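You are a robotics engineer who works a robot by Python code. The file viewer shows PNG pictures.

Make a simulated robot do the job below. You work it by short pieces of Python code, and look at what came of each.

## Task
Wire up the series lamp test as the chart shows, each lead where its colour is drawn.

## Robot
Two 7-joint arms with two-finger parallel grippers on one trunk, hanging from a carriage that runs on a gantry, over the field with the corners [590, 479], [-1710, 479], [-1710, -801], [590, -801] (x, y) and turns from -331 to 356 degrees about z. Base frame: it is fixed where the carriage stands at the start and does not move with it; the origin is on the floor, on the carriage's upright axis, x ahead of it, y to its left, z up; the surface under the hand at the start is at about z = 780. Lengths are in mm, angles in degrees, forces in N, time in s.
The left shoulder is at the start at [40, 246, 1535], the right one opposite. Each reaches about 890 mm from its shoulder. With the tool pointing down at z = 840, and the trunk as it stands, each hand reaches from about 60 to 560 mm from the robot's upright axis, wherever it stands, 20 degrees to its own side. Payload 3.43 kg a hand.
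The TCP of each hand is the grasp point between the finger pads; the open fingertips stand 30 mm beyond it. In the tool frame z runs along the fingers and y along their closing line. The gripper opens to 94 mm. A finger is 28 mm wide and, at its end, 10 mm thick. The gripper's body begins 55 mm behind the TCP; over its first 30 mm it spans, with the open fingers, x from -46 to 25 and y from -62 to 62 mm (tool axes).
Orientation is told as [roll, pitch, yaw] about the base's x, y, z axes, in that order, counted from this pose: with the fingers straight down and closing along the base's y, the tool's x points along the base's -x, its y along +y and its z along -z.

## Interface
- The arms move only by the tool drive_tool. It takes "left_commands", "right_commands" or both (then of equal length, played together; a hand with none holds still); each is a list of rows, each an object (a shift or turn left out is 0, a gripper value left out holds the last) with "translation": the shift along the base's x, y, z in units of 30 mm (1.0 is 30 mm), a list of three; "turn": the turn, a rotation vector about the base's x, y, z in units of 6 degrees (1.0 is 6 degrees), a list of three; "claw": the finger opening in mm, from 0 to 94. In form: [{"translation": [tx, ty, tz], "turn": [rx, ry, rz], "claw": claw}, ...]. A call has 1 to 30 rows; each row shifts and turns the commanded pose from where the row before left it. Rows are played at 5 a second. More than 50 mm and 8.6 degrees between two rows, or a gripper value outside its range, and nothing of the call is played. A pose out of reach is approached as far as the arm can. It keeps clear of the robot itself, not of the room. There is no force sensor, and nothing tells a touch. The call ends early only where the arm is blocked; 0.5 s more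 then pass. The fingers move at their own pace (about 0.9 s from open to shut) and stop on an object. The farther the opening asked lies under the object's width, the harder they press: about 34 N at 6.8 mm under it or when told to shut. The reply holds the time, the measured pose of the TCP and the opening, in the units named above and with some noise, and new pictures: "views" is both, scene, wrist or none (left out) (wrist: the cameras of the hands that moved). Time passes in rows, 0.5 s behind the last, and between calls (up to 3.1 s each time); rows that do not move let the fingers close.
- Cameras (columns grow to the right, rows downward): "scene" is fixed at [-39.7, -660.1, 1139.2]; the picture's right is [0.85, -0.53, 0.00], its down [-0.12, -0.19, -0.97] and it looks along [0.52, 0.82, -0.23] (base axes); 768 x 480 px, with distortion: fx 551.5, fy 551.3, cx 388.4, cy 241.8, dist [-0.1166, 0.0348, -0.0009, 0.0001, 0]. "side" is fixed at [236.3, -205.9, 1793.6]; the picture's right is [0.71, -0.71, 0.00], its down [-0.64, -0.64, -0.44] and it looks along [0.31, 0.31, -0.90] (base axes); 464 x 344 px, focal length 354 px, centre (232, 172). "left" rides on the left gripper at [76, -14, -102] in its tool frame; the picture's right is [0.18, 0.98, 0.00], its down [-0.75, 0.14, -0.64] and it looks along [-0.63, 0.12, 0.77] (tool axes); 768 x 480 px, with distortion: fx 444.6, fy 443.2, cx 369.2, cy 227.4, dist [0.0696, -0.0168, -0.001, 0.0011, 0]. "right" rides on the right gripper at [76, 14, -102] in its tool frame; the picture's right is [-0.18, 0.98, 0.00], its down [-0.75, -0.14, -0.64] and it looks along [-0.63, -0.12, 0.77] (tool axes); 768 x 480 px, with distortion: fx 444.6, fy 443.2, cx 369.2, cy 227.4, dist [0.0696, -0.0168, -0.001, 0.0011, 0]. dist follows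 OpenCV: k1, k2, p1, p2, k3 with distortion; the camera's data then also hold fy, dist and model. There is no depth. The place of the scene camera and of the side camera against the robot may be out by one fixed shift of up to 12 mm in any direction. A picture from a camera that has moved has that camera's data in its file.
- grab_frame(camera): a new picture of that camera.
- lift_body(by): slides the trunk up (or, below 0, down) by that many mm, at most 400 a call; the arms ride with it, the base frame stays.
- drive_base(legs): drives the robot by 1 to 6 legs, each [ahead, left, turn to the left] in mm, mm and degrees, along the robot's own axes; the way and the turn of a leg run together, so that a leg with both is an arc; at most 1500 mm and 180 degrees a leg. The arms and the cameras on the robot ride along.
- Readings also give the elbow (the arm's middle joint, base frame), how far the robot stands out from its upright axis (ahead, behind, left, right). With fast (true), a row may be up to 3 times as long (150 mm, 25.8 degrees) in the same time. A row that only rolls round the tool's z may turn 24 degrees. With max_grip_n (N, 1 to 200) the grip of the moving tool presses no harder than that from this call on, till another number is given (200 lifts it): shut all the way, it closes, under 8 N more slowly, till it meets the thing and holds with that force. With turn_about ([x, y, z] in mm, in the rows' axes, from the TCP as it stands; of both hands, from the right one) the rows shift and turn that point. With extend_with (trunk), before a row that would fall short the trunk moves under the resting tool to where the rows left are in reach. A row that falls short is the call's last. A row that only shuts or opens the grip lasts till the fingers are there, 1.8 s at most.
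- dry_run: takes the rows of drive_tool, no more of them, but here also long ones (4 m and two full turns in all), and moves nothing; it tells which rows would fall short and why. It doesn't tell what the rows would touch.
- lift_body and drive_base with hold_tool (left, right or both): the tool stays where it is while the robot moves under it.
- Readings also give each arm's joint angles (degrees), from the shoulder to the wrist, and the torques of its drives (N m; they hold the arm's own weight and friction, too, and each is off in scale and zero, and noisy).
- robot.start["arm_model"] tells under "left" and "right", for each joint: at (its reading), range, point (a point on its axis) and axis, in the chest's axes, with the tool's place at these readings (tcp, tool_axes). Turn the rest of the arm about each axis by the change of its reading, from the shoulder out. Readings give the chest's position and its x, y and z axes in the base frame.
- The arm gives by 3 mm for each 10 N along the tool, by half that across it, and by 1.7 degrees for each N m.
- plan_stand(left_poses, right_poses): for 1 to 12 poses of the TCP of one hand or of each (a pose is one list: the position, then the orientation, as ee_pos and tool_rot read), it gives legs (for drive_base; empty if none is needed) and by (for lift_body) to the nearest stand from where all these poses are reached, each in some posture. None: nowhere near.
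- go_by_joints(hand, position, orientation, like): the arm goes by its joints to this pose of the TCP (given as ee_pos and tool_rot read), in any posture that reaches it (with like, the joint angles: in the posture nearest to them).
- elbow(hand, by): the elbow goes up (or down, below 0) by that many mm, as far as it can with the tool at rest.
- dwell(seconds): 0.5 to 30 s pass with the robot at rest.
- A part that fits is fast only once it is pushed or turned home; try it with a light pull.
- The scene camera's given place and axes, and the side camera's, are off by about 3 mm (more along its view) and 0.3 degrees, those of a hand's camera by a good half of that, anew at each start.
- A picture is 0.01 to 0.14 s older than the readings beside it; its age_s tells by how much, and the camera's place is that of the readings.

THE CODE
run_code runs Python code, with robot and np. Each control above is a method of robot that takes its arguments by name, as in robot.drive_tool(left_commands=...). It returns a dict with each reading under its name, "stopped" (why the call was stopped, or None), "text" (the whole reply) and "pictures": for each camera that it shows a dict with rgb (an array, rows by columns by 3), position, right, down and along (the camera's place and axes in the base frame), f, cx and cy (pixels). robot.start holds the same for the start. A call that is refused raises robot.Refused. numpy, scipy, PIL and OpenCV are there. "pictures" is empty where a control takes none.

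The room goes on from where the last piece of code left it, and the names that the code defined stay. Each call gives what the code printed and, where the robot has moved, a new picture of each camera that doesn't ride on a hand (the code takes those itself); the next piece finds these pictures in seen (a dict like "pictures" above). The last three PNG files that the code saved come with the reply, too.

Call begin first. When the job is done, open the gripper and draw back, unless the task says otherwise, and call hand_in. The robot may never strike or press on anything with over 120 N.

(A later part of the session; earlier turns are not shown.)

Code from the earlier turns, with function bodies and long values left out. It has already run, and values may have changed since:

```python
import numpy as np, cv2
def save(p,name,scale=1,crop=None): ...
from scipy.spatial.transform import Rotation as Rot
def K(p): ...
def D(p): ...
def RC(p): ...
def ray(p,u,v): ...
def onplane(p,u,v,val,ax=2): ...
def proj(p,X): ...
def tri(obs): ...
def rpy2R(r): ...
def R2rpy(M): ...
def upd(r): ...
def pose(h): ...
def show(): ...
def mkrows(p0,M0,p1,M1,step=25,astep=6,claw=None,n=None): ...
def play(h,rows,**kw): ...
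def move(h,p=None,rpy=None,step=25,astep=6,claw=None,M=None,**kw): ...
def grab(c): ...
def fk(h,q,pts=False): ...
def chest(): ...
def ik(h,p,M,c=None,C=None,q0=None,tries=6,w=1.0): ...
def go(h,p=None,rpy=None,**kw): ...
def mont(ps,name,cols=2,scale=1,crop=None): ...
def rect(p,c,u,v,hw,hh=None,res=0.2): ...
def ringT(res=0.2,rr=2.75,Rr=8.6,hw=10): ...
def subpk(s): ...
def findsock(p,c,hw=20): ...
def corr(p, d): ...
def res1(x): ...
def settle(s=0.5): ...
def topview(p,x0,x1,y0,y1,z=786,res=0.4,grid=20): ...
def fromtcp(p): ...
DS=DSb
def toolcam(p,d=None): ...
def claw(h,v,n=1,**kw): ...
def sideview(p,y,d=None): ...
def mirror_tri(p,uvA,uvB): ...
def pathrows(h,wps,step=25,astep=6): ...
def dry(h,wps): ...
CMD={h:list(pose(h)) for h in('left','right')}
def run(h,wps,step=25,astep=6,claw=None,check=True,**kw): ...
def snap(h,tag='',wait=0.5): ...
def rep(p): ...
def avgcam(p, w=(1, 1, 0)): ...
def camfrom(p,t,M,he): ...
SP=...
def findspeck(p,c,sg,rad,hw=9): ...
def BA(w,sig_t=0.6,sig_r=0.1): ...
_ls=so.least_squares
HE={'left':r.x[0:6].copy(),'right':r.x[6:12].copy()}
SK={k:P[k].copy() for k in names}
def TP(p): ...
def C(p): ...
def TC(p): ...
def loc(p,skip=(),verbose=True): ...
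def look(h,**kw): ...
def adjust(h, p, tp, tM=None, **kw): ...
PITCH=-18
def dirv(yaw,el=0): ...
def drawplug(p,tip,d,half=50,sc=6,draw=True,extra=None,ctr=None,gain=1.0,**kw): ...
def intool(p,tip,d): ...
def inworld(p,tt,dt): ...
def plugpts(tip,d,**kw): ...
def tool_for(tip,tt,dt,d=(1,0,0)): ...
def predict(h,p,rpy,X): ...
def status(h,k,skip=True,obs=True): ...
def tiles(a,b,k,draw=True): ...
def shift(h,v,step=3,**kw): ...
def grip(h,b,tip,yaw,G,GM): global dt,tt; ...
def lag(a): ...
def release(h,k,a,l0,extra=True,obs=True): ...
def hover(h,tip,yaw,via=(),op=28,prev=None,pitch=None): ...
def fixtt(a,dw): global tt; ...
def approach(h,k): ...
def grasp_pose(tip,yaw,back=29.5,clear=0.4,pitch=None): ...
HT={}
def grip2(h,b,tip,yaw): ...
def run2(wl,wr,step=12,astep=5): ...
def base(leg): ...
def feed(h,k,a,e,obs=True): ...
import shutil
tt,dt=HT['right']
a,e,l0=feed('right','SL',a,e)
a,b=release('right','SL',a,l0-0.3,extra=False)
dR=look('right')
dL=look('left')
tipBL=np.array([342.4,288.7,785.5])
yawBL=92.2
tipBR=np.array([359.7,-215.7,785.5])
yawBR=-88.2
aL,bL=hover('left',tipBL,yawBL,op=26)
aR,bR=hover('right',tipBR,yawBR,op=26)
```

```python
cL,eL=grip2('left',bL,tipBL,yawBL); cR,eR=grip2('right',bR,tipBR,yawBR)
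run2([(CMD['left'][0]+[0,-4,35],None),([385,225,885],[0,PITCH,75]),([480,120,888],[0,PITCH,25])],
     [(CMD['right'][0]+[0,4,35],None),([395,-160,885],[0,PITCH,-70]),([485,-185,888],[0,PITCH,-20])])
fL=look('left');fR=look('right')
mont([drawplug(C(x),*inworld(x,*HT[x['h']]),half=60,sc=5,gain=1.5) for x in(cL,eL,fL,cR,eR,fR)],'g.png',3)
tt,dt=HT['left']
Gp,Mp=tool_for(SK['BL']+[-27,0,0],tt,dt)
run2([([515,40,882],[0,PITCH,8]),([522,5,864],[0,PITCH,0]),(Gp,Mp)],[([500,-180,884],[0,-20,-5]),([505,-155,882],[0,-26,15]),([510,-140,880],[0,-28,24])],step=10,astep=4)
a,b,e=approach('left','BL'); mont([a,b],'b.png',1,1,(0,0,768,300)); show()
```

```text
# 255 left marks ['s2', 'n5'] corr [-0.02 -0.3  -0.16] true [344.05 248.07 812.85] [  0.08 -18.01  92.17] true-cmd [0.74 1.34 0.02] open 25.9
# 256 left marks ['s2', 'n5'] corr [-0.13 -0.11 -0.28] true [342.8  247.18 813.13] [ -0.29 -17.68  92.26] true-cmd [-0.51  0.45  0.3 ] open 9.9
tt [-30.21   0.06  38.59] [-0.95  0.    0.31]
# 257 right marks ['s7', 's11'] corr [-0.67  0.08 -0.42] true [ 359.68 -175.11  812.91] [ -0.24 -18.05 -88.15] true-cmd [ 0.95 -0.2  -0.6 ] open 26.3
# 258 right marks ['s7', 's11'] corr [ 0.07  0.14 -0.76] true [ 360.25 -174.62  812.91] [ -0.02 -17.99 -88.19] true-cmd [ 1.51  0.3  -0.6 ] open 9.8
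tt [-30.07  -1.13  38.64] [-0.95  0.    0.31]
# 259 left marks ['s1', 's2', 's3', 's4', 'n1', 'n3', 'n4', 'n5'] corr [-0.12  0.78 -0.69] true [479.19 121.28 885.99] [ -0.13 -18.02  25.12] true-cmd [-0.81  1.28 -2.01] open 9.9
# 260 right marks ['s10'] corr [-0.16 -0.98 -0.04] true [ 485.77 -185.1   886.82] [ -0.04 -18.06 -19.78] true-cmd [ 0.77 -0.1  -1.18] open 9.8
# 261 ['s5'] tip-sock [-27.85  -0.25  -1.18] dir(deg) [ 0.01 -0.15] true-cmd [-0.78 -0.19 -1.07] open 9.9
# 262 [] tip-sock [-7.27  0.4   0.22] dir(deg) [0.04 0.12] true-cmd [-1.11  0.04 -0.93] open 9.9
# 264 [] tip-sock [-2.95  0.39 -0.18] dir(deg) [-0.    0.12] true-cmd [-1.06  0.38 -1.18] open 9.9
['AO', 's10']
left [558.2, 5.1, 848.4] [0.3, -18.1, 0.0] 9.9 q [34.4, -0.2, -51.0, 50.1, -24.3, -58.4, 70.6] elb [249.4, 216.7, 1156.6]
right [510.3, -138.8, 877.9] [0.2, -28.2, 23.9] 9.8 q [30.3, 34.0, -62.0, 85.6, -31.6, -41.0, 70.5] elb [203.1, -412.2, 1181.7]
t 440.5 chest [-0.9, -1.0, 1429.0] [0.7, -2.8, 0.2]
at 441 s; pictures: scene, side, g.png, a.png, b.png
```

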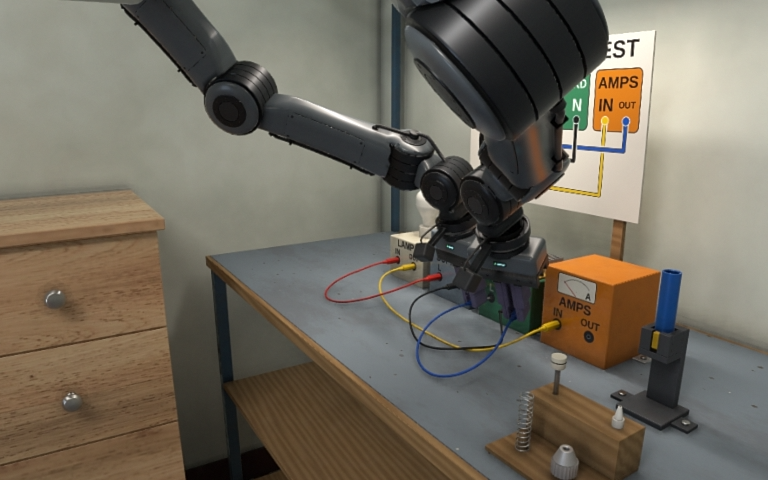

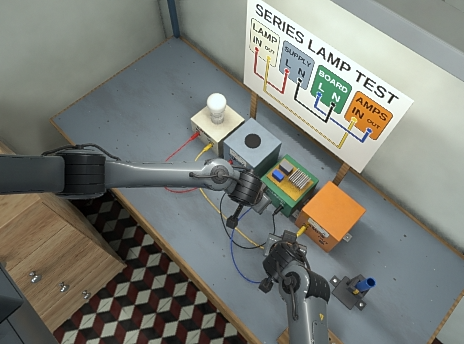

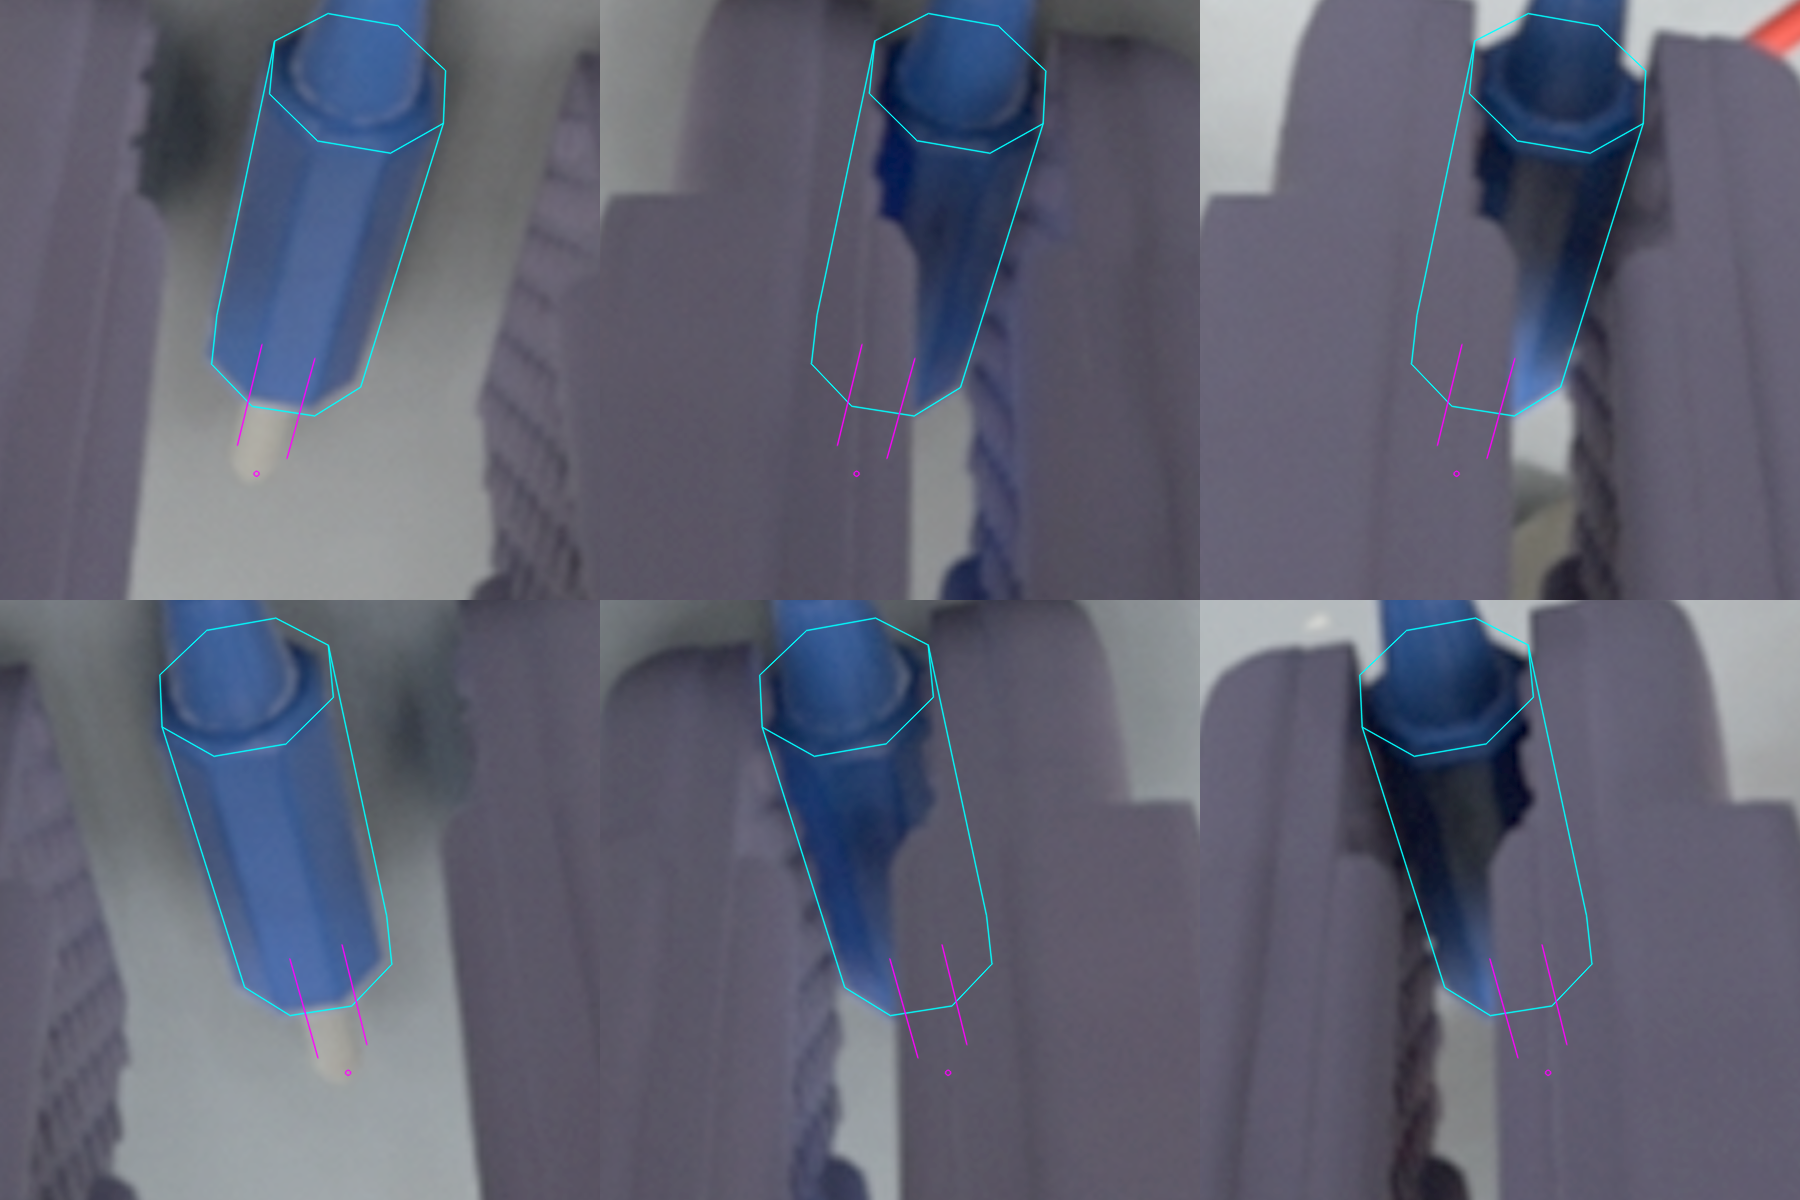

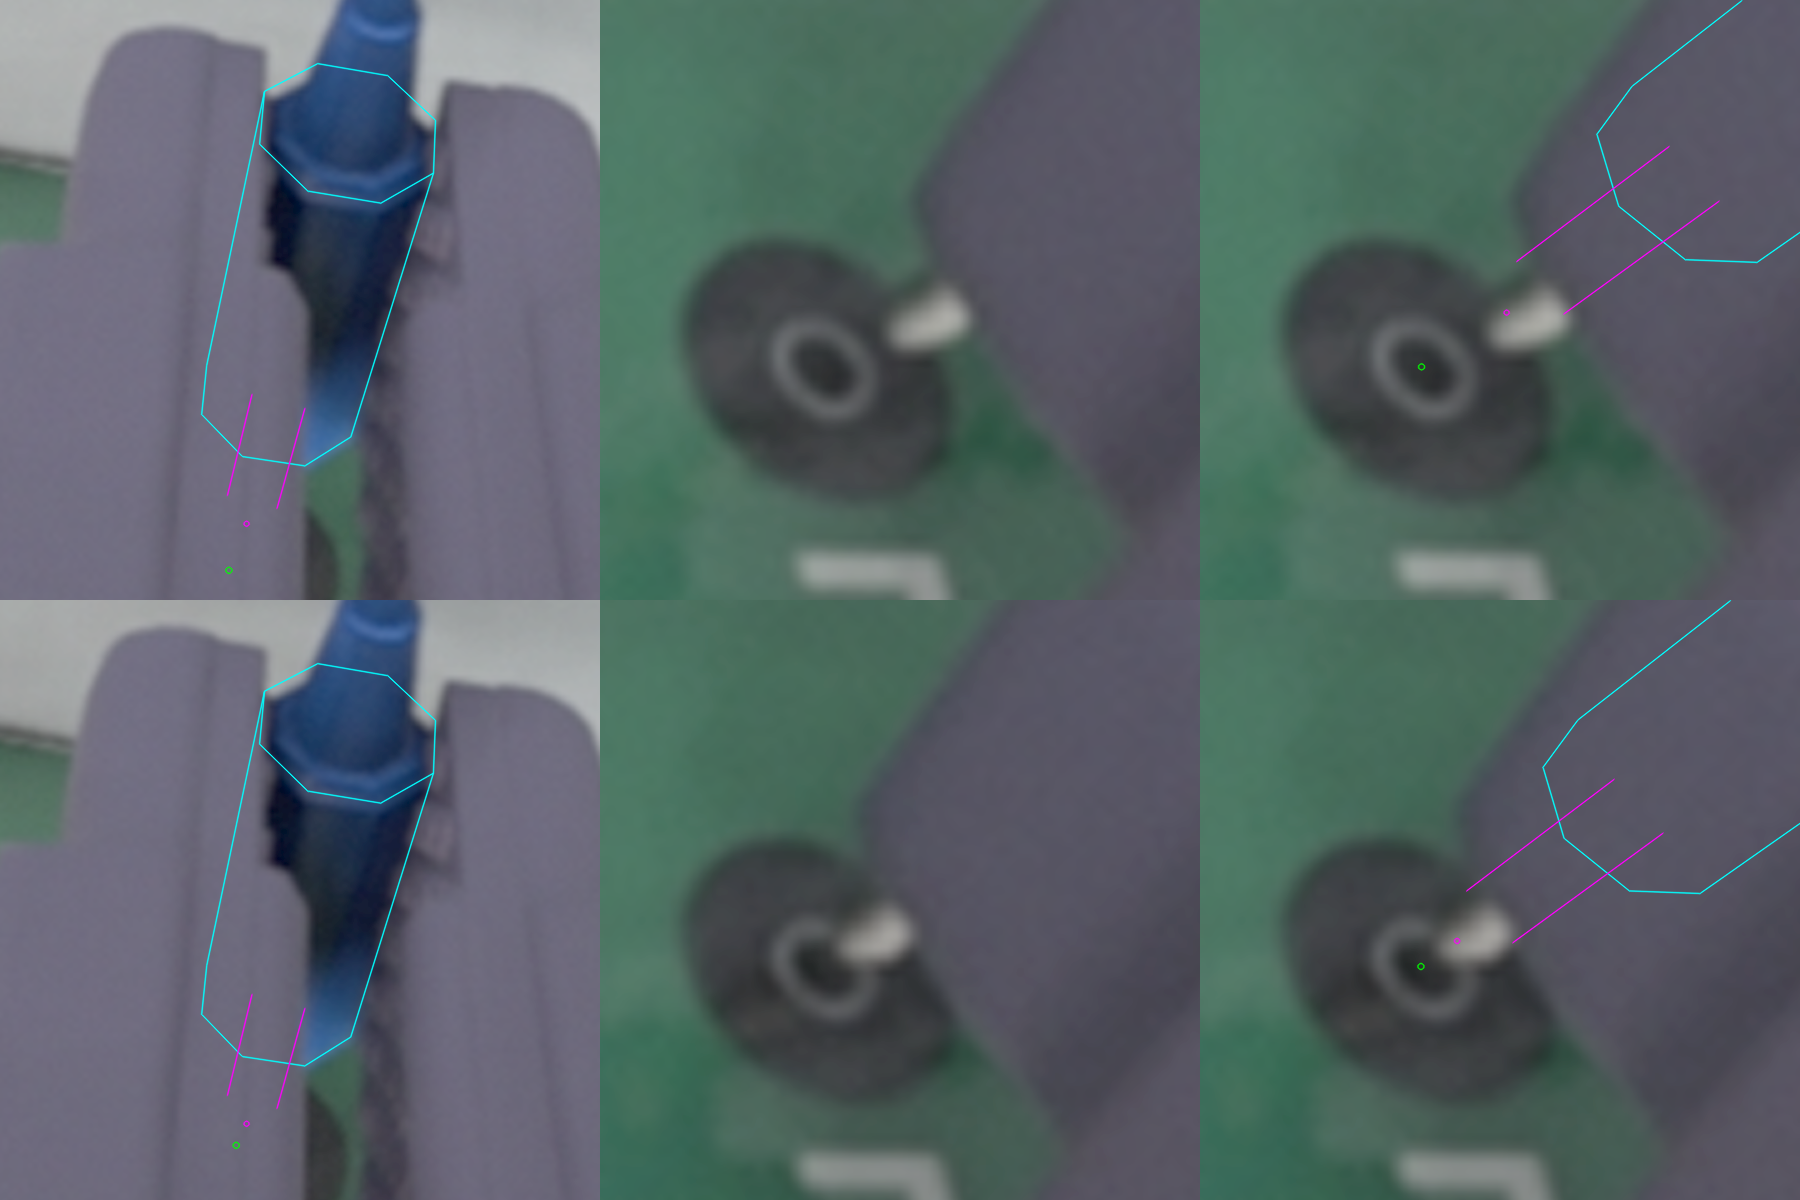

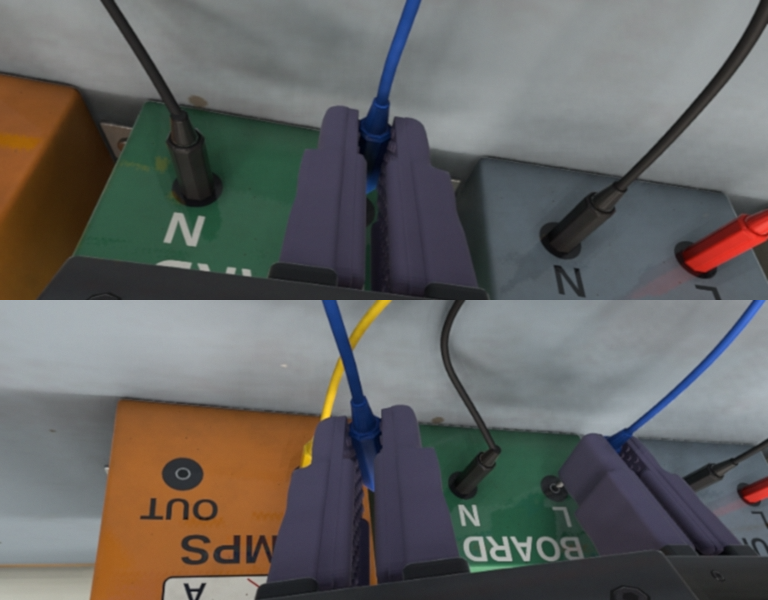

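```python
LET={}
for k,i,dy,hw in(('BN',16,0,11),('SN',6,0,11),('AI',12,0,14),('SL',6,0,11)):
    c=SK[k]+[0,dy,20.5]; im=rect(C(DS[i]),c,[0,-1,0],[0,0,-1],hw,9,0.2); LET['t'+k]=(c,im,hw)
mont([cv2.resize(v[1],(200,160)) for v in LET.values()],'t.png',4)
def findlet(p,c,T,hw):
    cc=(c-p['position'])@RC(p).T
    if cc[2]<50 or abs(cc[0]/cc[2])>0.8 or abs(cc[1]/cc[2])>0.6: return None
    im=rect(p,c,[0,-1,0],[0,0,-1],hw+3,12,0.2)
    s=cv2.matchTemplate(cv2.cvtColor(im,cv2.COLOR_RGB2GRAY).astype(np.float32),cv2.cvtColor(T,cv2.COLOR_RGB2GRAY).astype(np.float32),cv2.TM_CCOEFF_NORMED); i,j,v=subpk(s)
    return c+np.array([0,-(i-(s.shape[1]-1)/2)*.2,-(j-(s.shape[0]-1)/2)*.2]),v
def loc(p,skip=(),verbose=True):
    t,M=avgcam(p); cam=camfrom(p,t,M,HE[p['h']]); ob=[]
    for k,c in SK.items():
        if k in skip: continue
        f=findsock(cam,c,hw=14)
        if f and f[1]>0.85 and f[2]>0.7 and np.linalg.norm(f[0]-c)<3: ob.append((k,c,proj(cam,f[0])[0]))
    for k,(c,sg,rad) in SP.items():
        f=findspeck(cam,c,sg,rad,hw=4)
        if f and f[1]>0.85 and np.linalg.norm(f[0]-c)<3: ob.append((k,c,proj(cam,f[0])[0]))
    for k,(c,T,hw) in LET.items():
        f=findlet(cam,c,T,hw)
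        if f and f[1]>0.88: ob.append((k,c,proj(cam,f[0])[0]))
    e=np.zeros(6)
    def mk(e): return t+e[3:],Rot.from_rotvec(e[:3],degrees=True).as_matrix()@M
    if ob:
        def f(e): return np.r_[(proj(camfrom(p,*mk(e),HE[p['h']]),[o[1] for o in ob])-np.array([o[2] for o in ob])).ravel()/0.15,e[:3]/0.05,e[3:]/0.45]
        r=_ls(f,e); e=r.x
    p['T']=mk(e); p['marks']=[o[0] for o in ob]
    if verbose: print('#',p['i'],p['h'],'marks',p['marks'],'corr',e[3:],'true',p['T'][0],R2rpy(p['T'][1]),'true-cmd',p['T'][0]-p['cmd'][0],'open',p['open'])
    return p
loc(a,skip=('BL',)); loc(b,skip=('BL',)); fixtt(a,[0.7,0,0]); e=inworld(a,tt,dt)[0]-SK['BL']; print(e)
mont(tiles(a,b,'BL'),'a.png',3)
```

```text
# 264 left marks ['tBN', 'tSN', 'tSL'] corr [-0.06 -0.18 -0.33] true [558.07   4.32 848.58] [  0.2  -18.13  -0.17] true-cmd [-1.12  0.2  -1.51] open 9.9
# 265 right marks ['AO', 's10', 'tBN'] corr [-0.04 -0.72  0.08] true [ 510.   -139.46  878.7 ] [  0.13 -28.25  23.95] true-cmd [-0.    0.54 -1.3 ] open 9.8
[-2.31  0.13 -0.51]
at 441 s; pictures: t.png, a.png
```

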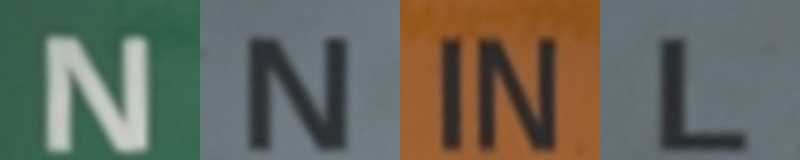

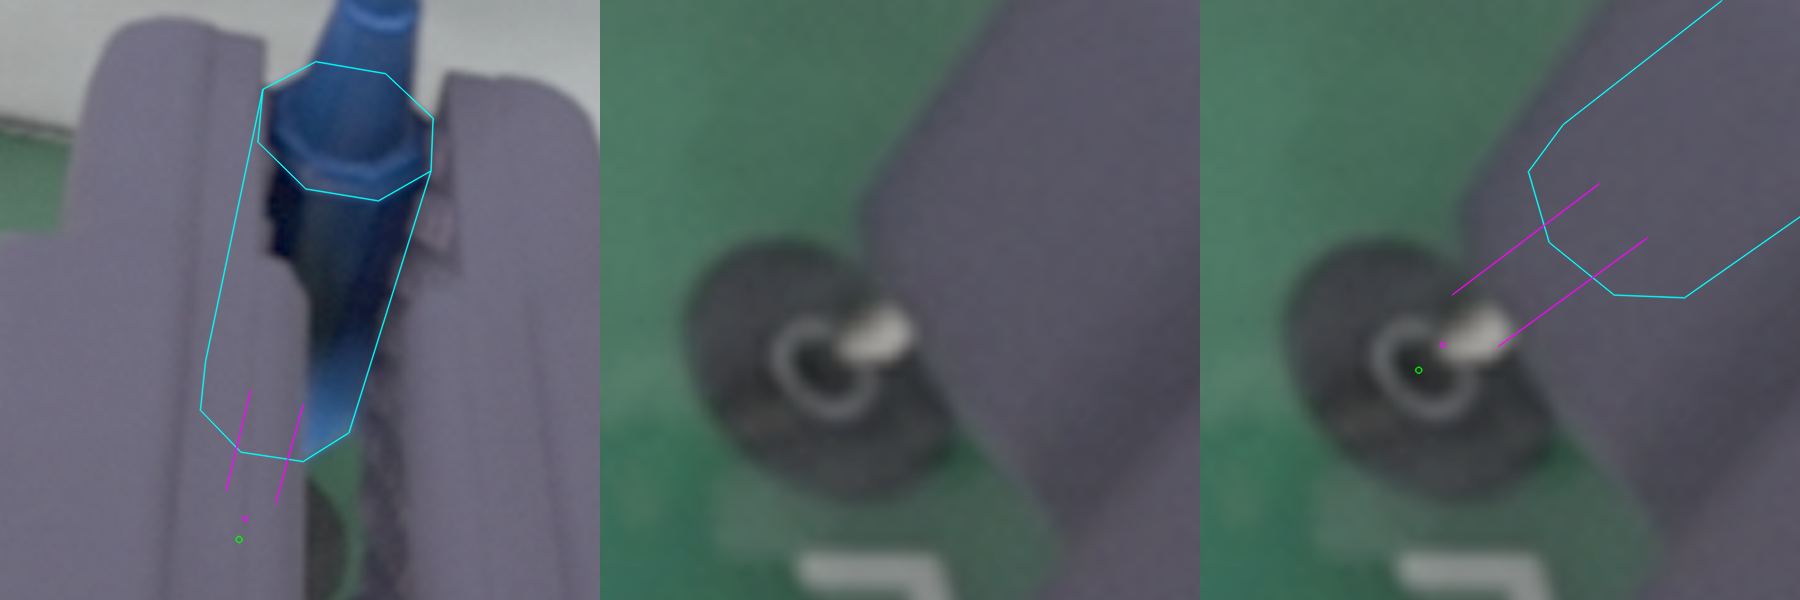

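```python
fixtt(a,[-0.2,0,0.35]); e=inworld(a,tt,dt)[0]-SK['BL']
a,e,l0=feed('left','BL',a,e)
```

```text
# 266 ['tBN', 'tSN', 'tSL'] tip-sock [ 2.79 -0.44  0.46] dir(deg) [-0.07  0.13] true-cmd [-1.33 -0.36 -0.96] open 9.9
# 268 ['tBN', 'tSN'] tip-sock [ 9.24 -0.06  0.56] dir(deg) [-0.07  0.03] true-cmd [-2.04 -0.18 -0.56] open 9.9
# 269 ['tBN', 'tSN'] tip-sock [ 9.81 -0.09  0.56] dir(deg) [-0.   -0.08] true-cmd [-3.42 -0.29 -0.48] open 9.9
   lag 2.3
# 270 ['tBN', 'tSN'] tip-sock [10.86 -0.08  0.53] dir(deg) [-0.15 -0.23] true-cmd [-4.3  -0.15 -0.4 ] open 9.9
   lag 3.2
# 271 ['tBN', 'tSN'] tip-sock [11.69 -0.08  0.5 ] dir(deg) [-0.12 -0.11] true-cmd [-5.52 -0.2  -0.52] open 9.9
   lag 4.4
# 272 ['tBN', 'tSN'] tip-sock [14.39 -0.11  0.45] dir(deg) [-0.01 -0.05] true-cmd [-4.35 -0.34 -0.61] open 9.9
   lag 3.2
# 273 ['tBN', 'tSN'] tip-sock [16.07 -0.11  0.49] dir(deg) [-0.14 -0.1 ] true-cmd [-4.16 -0.23 -0.54] open 9.9
   lag 3.0
# 274 ['tBN', 'tSN'] tip-sock [16.06 -0.11  0.49] dir(deg) [-0.16 -0.2 ] true-cmd [-5.62 -0.22 -0.46] open 9.9
   lag 4.5
# 275 ['tBN', 'tSN'] tip-sock [16.03 -0.12  0.46] dir(deg) [-0.16 -0.27] true-cmd [-5.61 -0.26 -0.45] open 9.9
at 450 s; pictures: scene, side, a.png
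```

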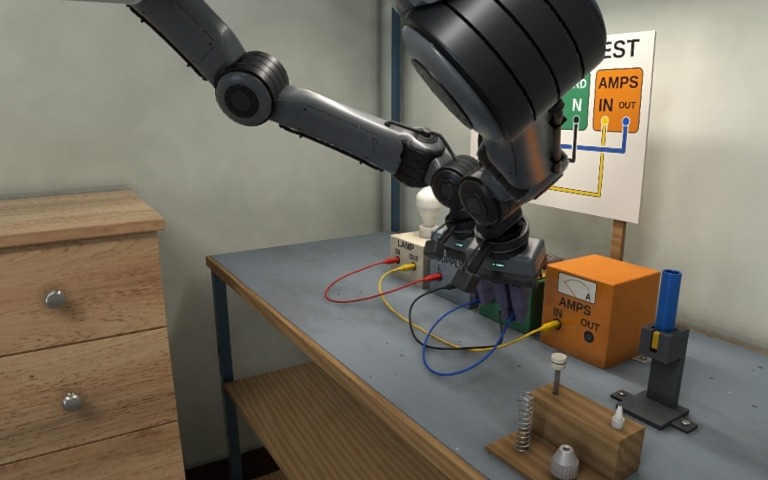

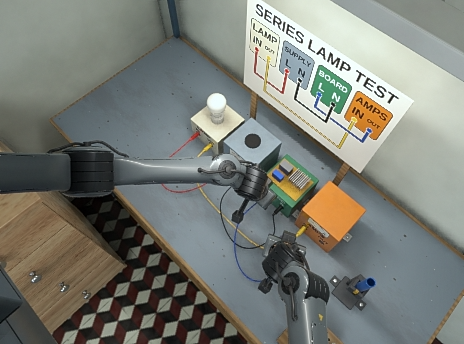

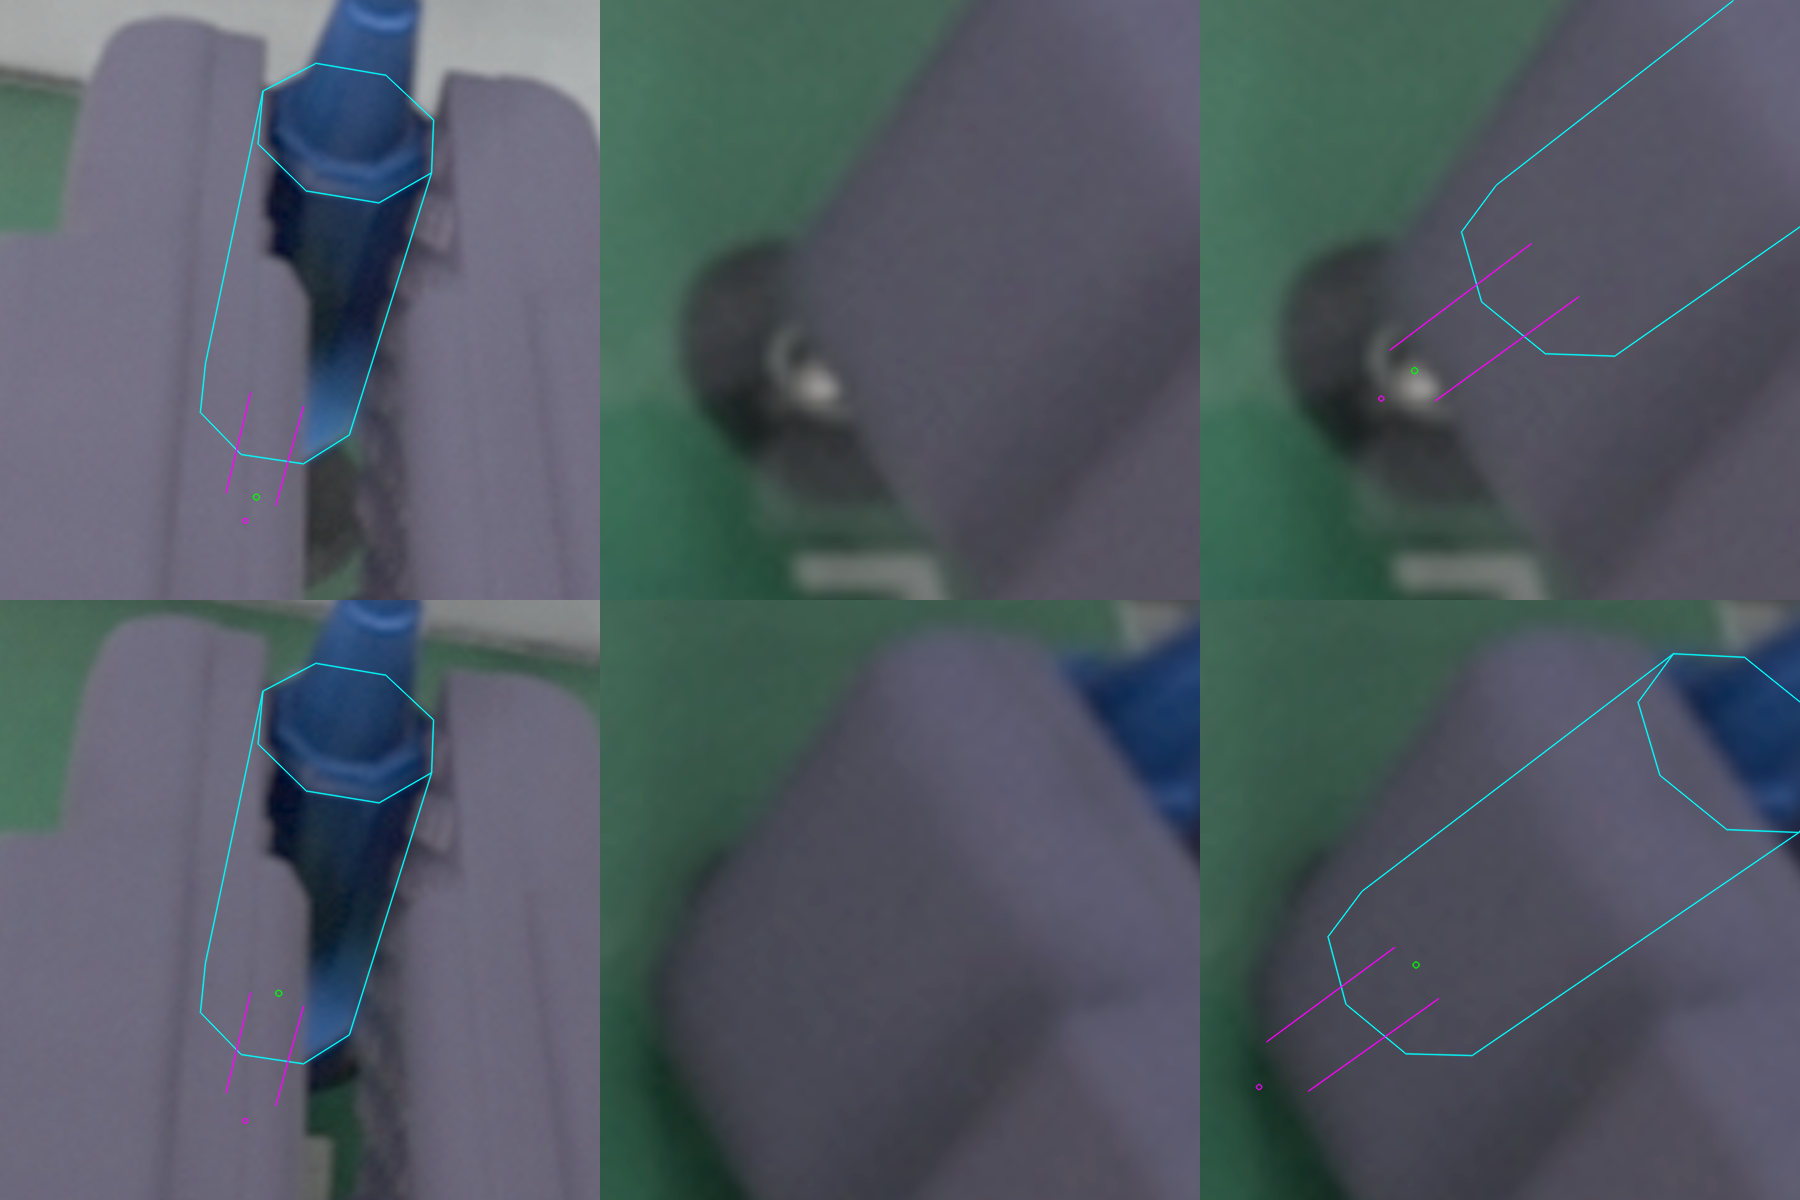

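```python
a,b=release('left','BL',a,l0-0.3,extra=False); bl=a; shutil.copy('a.png','r.png')
tt,dt=HT['right']
Gp,Mp=tool_for(SK['AO']+[-27,0,0],tt,dt)
run('right',[([510,-195,878],[0,PITCH,3]),([520,-204,862],[0,PITCH,0]),(Gp,Mp)],step=10,astep=4)
run('left',[([520,10,910],[0,-25,-10]),([505,-40,900],[0,-35,-50]),([513,-88,882],[0,-35,-60])],claw=80)
a,b,e=approach('right','AO'); mont([a,b],'b.png',1,1,(0,0,768,300)); show()
```

```text
# 277 ['tBN', 'tSN'] tip-sock [15.98 -0.06  0.63] dir(deg) [-0.17  0.3 ] true-cmd [ 0.96 -0.04 -0.68] open 9.9
moved under pull -0.054481517130284374 pull lag 2.3790962982529207
# 278 ['tBN', 'tSN'] tip-sock [15.96 -0.09  0.58] dir(deg) [-0.18  0.2 ] true-cmd [-1.89 -0.1  -0.66] open 9.9
# 279 left marks ['tBN', 'tSN', 'tSL'] corr [-0.81  0.05 -0.01] true [565.41   5.69 884.36] [  0.14 -18.21  -0.23] true-cmd [-0.98  1.41 -1.57] open 25.8
# 280 right marks ['AO', 's10', 'tBN'] corr [-0.07 -0.62  0.48] true [ 509.97 -139.39  878.59] [  0.09 -28.3   23.93] true-cmd [-0.03  0.61 -1.41] open 9.8
# 281 ['s10'] tip-sock [-26.74   0.68  -0.01] dir(deg) [ 0.22 -0.11] true-cmd [0.31 0.58 0.07] open 9.8
# 282 ['s9', 's10', 'tAI'] tip-sock [-6.78 -0.08 -0.33] dir(deg) [-0.21  0.08] true-cmd [ 0.49  0.5  -0.31] open 9.8
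# 284 ['s10', 'tAI'] tip-sock [-2.32  0.    0.08] dir(deg) [-0.2   0.01] true-cmd [ 1.2   0.55 -0.09] open 9.8
['s7', 's9', 's10', 'tBN', 'tAI']
left [512.0, -86.2, 881.5] [-0.1, -35.1, -59.6] 79.8 q [38.6, 8.6, -68.3, 63.1, -33.4, -26.4, 42.5] elb [259.6, 268.2, 1168.7]
right [559.0, -204.0, 848.9] [0.3, -18.1, -0.3] 9.8 q [34.1, 25.7, -52.5, 65.0, -42.5, -45.6, 85.4] elb [232.4, -373.6, 1177.5]
t 465.6 chest [-0.2, -2.1, 1429.3] [0.7, -2.8, 0.2]
at 466 s; pictures: scene, side, r.png, a.png, b.png
```

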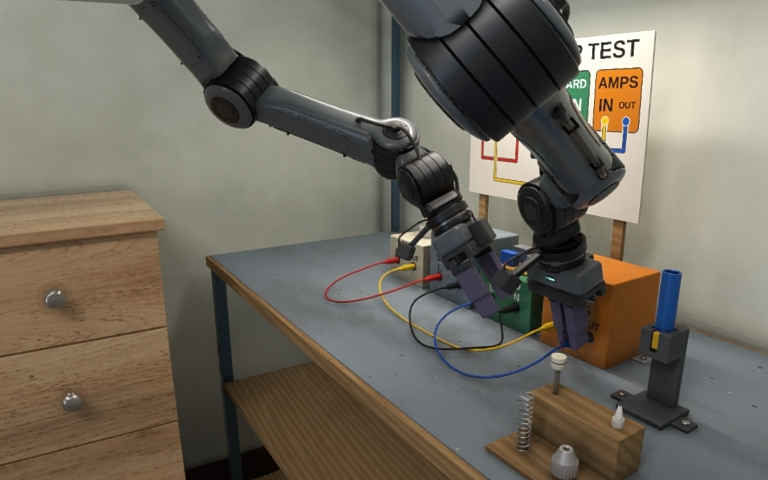

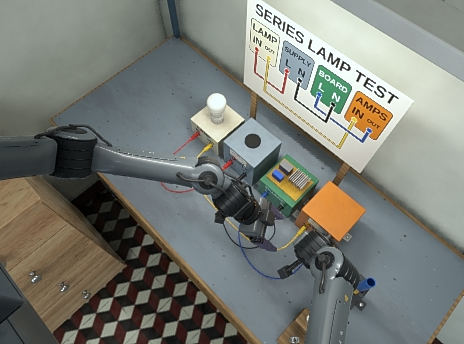

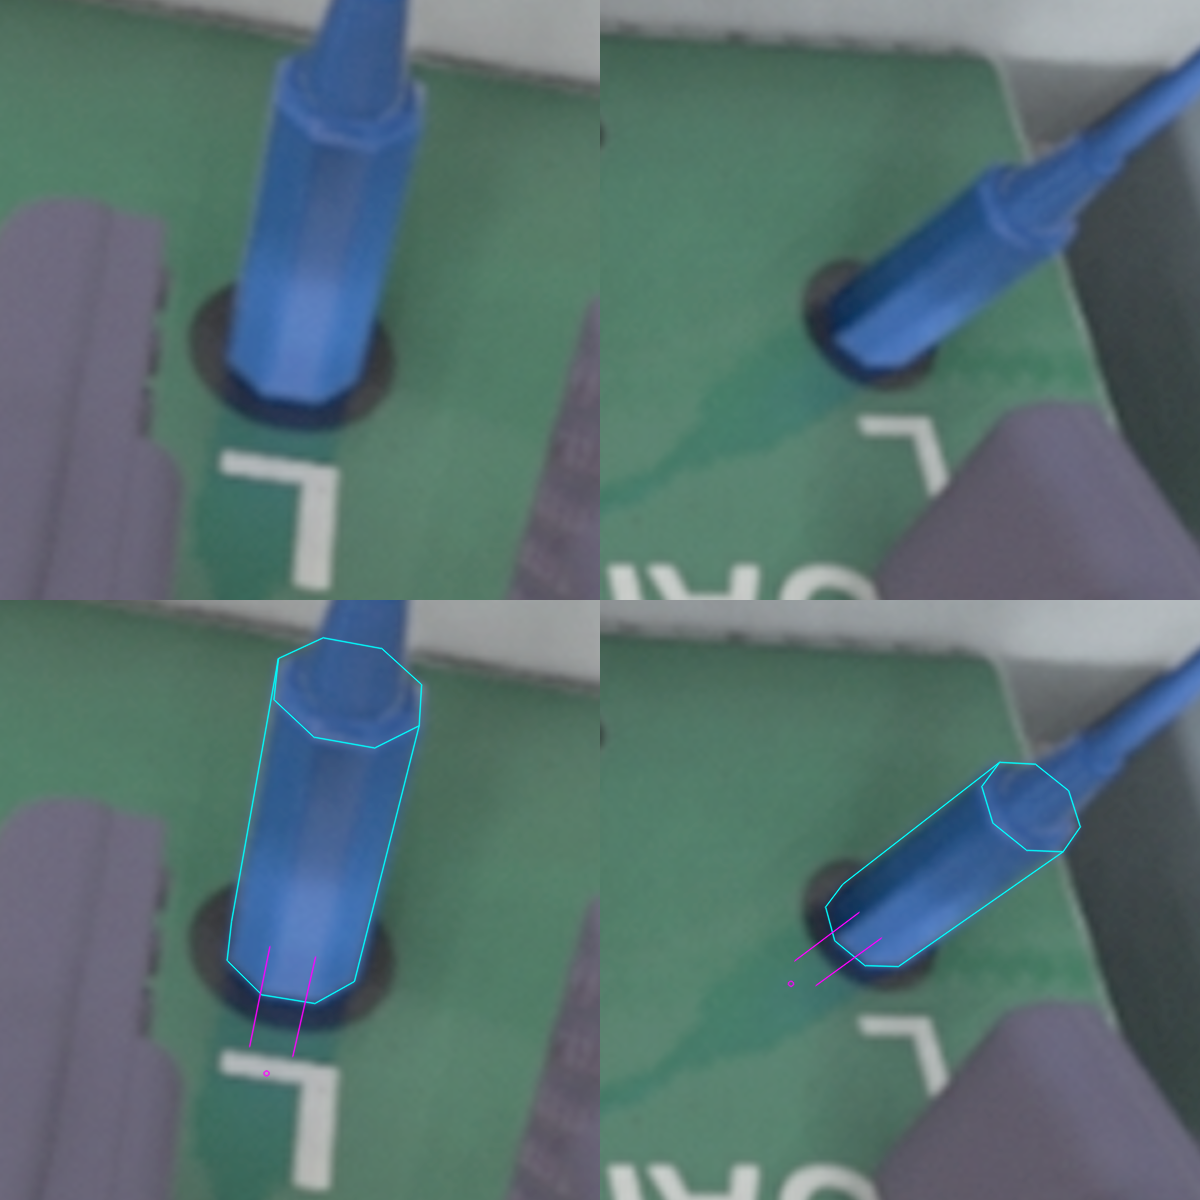

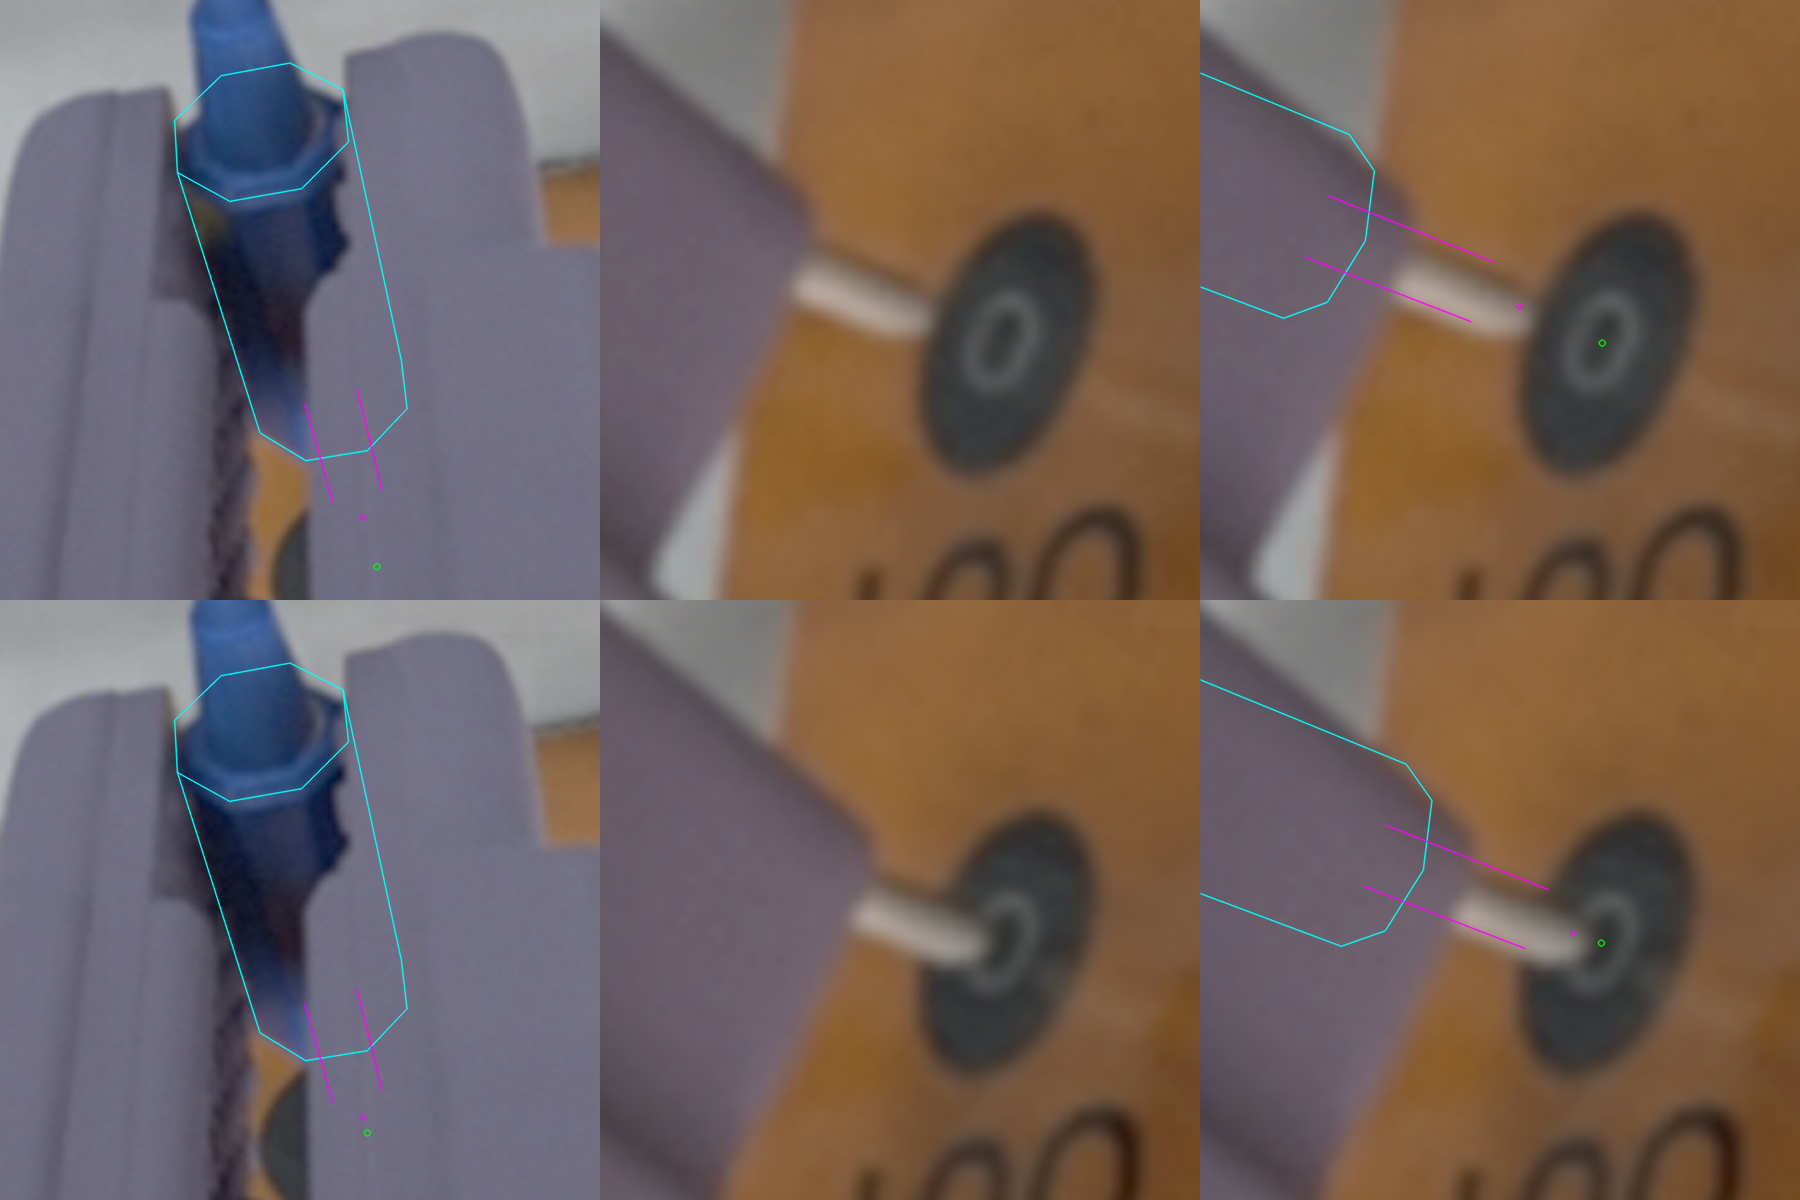

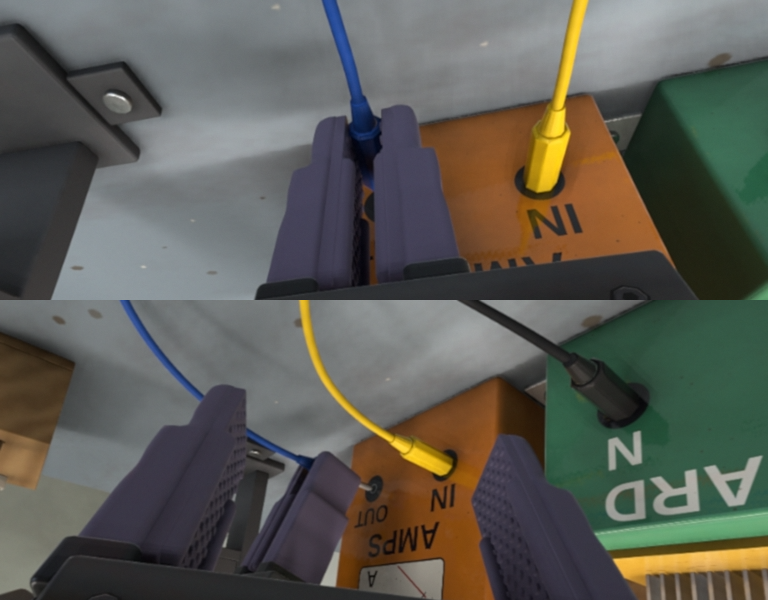

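```python
fixtt(a,[0.7,0,0.35]); e=inworld(a,tt,dt)[0]-SK['AO']
a,e,l0=feed('right','AO',a,e)
```

```text
# 286 ['tAI'] tip-sock [ 3.4  -0.24 -0.02] dir(deg) [-0.19  0.07] true-cmd [ 0.7   0.28 -0.4 ] open 9.8
# 288 ['s10', 'tAI'] tip-sock [ 7.54  0.11 -0.16] dir(deg) [-0.1  -0.03] true-cmd [-1.72  0.43 -0.49] open 9.8
# 289 ['s10', 'tAI'] tip-sock [9.84 0.02 0.04] dir(deg) [-0.08 -0.01] true-cmd [-1.42  0.3  -0.3 ] open 9.8
   lag 2.6
# 290 ['s10', 'tAI'] tip-sock [11.09  0.07 -0.01] dir(deg) [-0.07 -0.14] true-cmd [-2.11  0.39 -0.25] open 9.8
   lag 3.3
# 291 ['s10', 'tAI'] tip-sock [11.78  0.09 -0.08] dir(deg) [-0.14 -0.26] true-cmd [-3.36  0.53 -0.24] open 9.8
   lag 4.6
# 292 ['tAI'] tip-sock [12.43  0.15 -0.14] dir(deg) [-0.12 -0.3 ] true-cmd [-4.2   0.56 -0.27] open 9.8
   lag 5.4
# 293 ['tAI'] tip-sock [15.49  0.24 -0.35] dir(deg) [-0.19 -0.25] true-cmd [-2.66  0.64 -0.52] open 9.8
   lag 3.9
# 294 ['tAI'] tip-sock [16.05 -0.01  0.14] dir(deg) [-0.11 -0.2 ] true-cmd [-3.63  0.35 -0.06] open 9.8
   lag 4.8
# 295 ['tAI'] tip-sock [16.82  0.14 -0.17] dir(deg) [-0.07 -0.36] true-cmd [-4.27  0.49 -0.25] open 9.8
   lag 5.5
# 296 ['tAI'] tip-sock [16.83  0.17 -0.24] dir(deg) [-0.01 -0.5 ] true-cmd [-5.7   0.45 -0.23] open 9.8
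   lag 6.9
# 297 ['tAI'] tip-sock [16.8   0.16 -0.25] dir(deg) [-0.01 -0.51] true-cmd [-5.72  0.43 -0.24] open 9.8
at 478 s; pictures: scene, side, a.png
```

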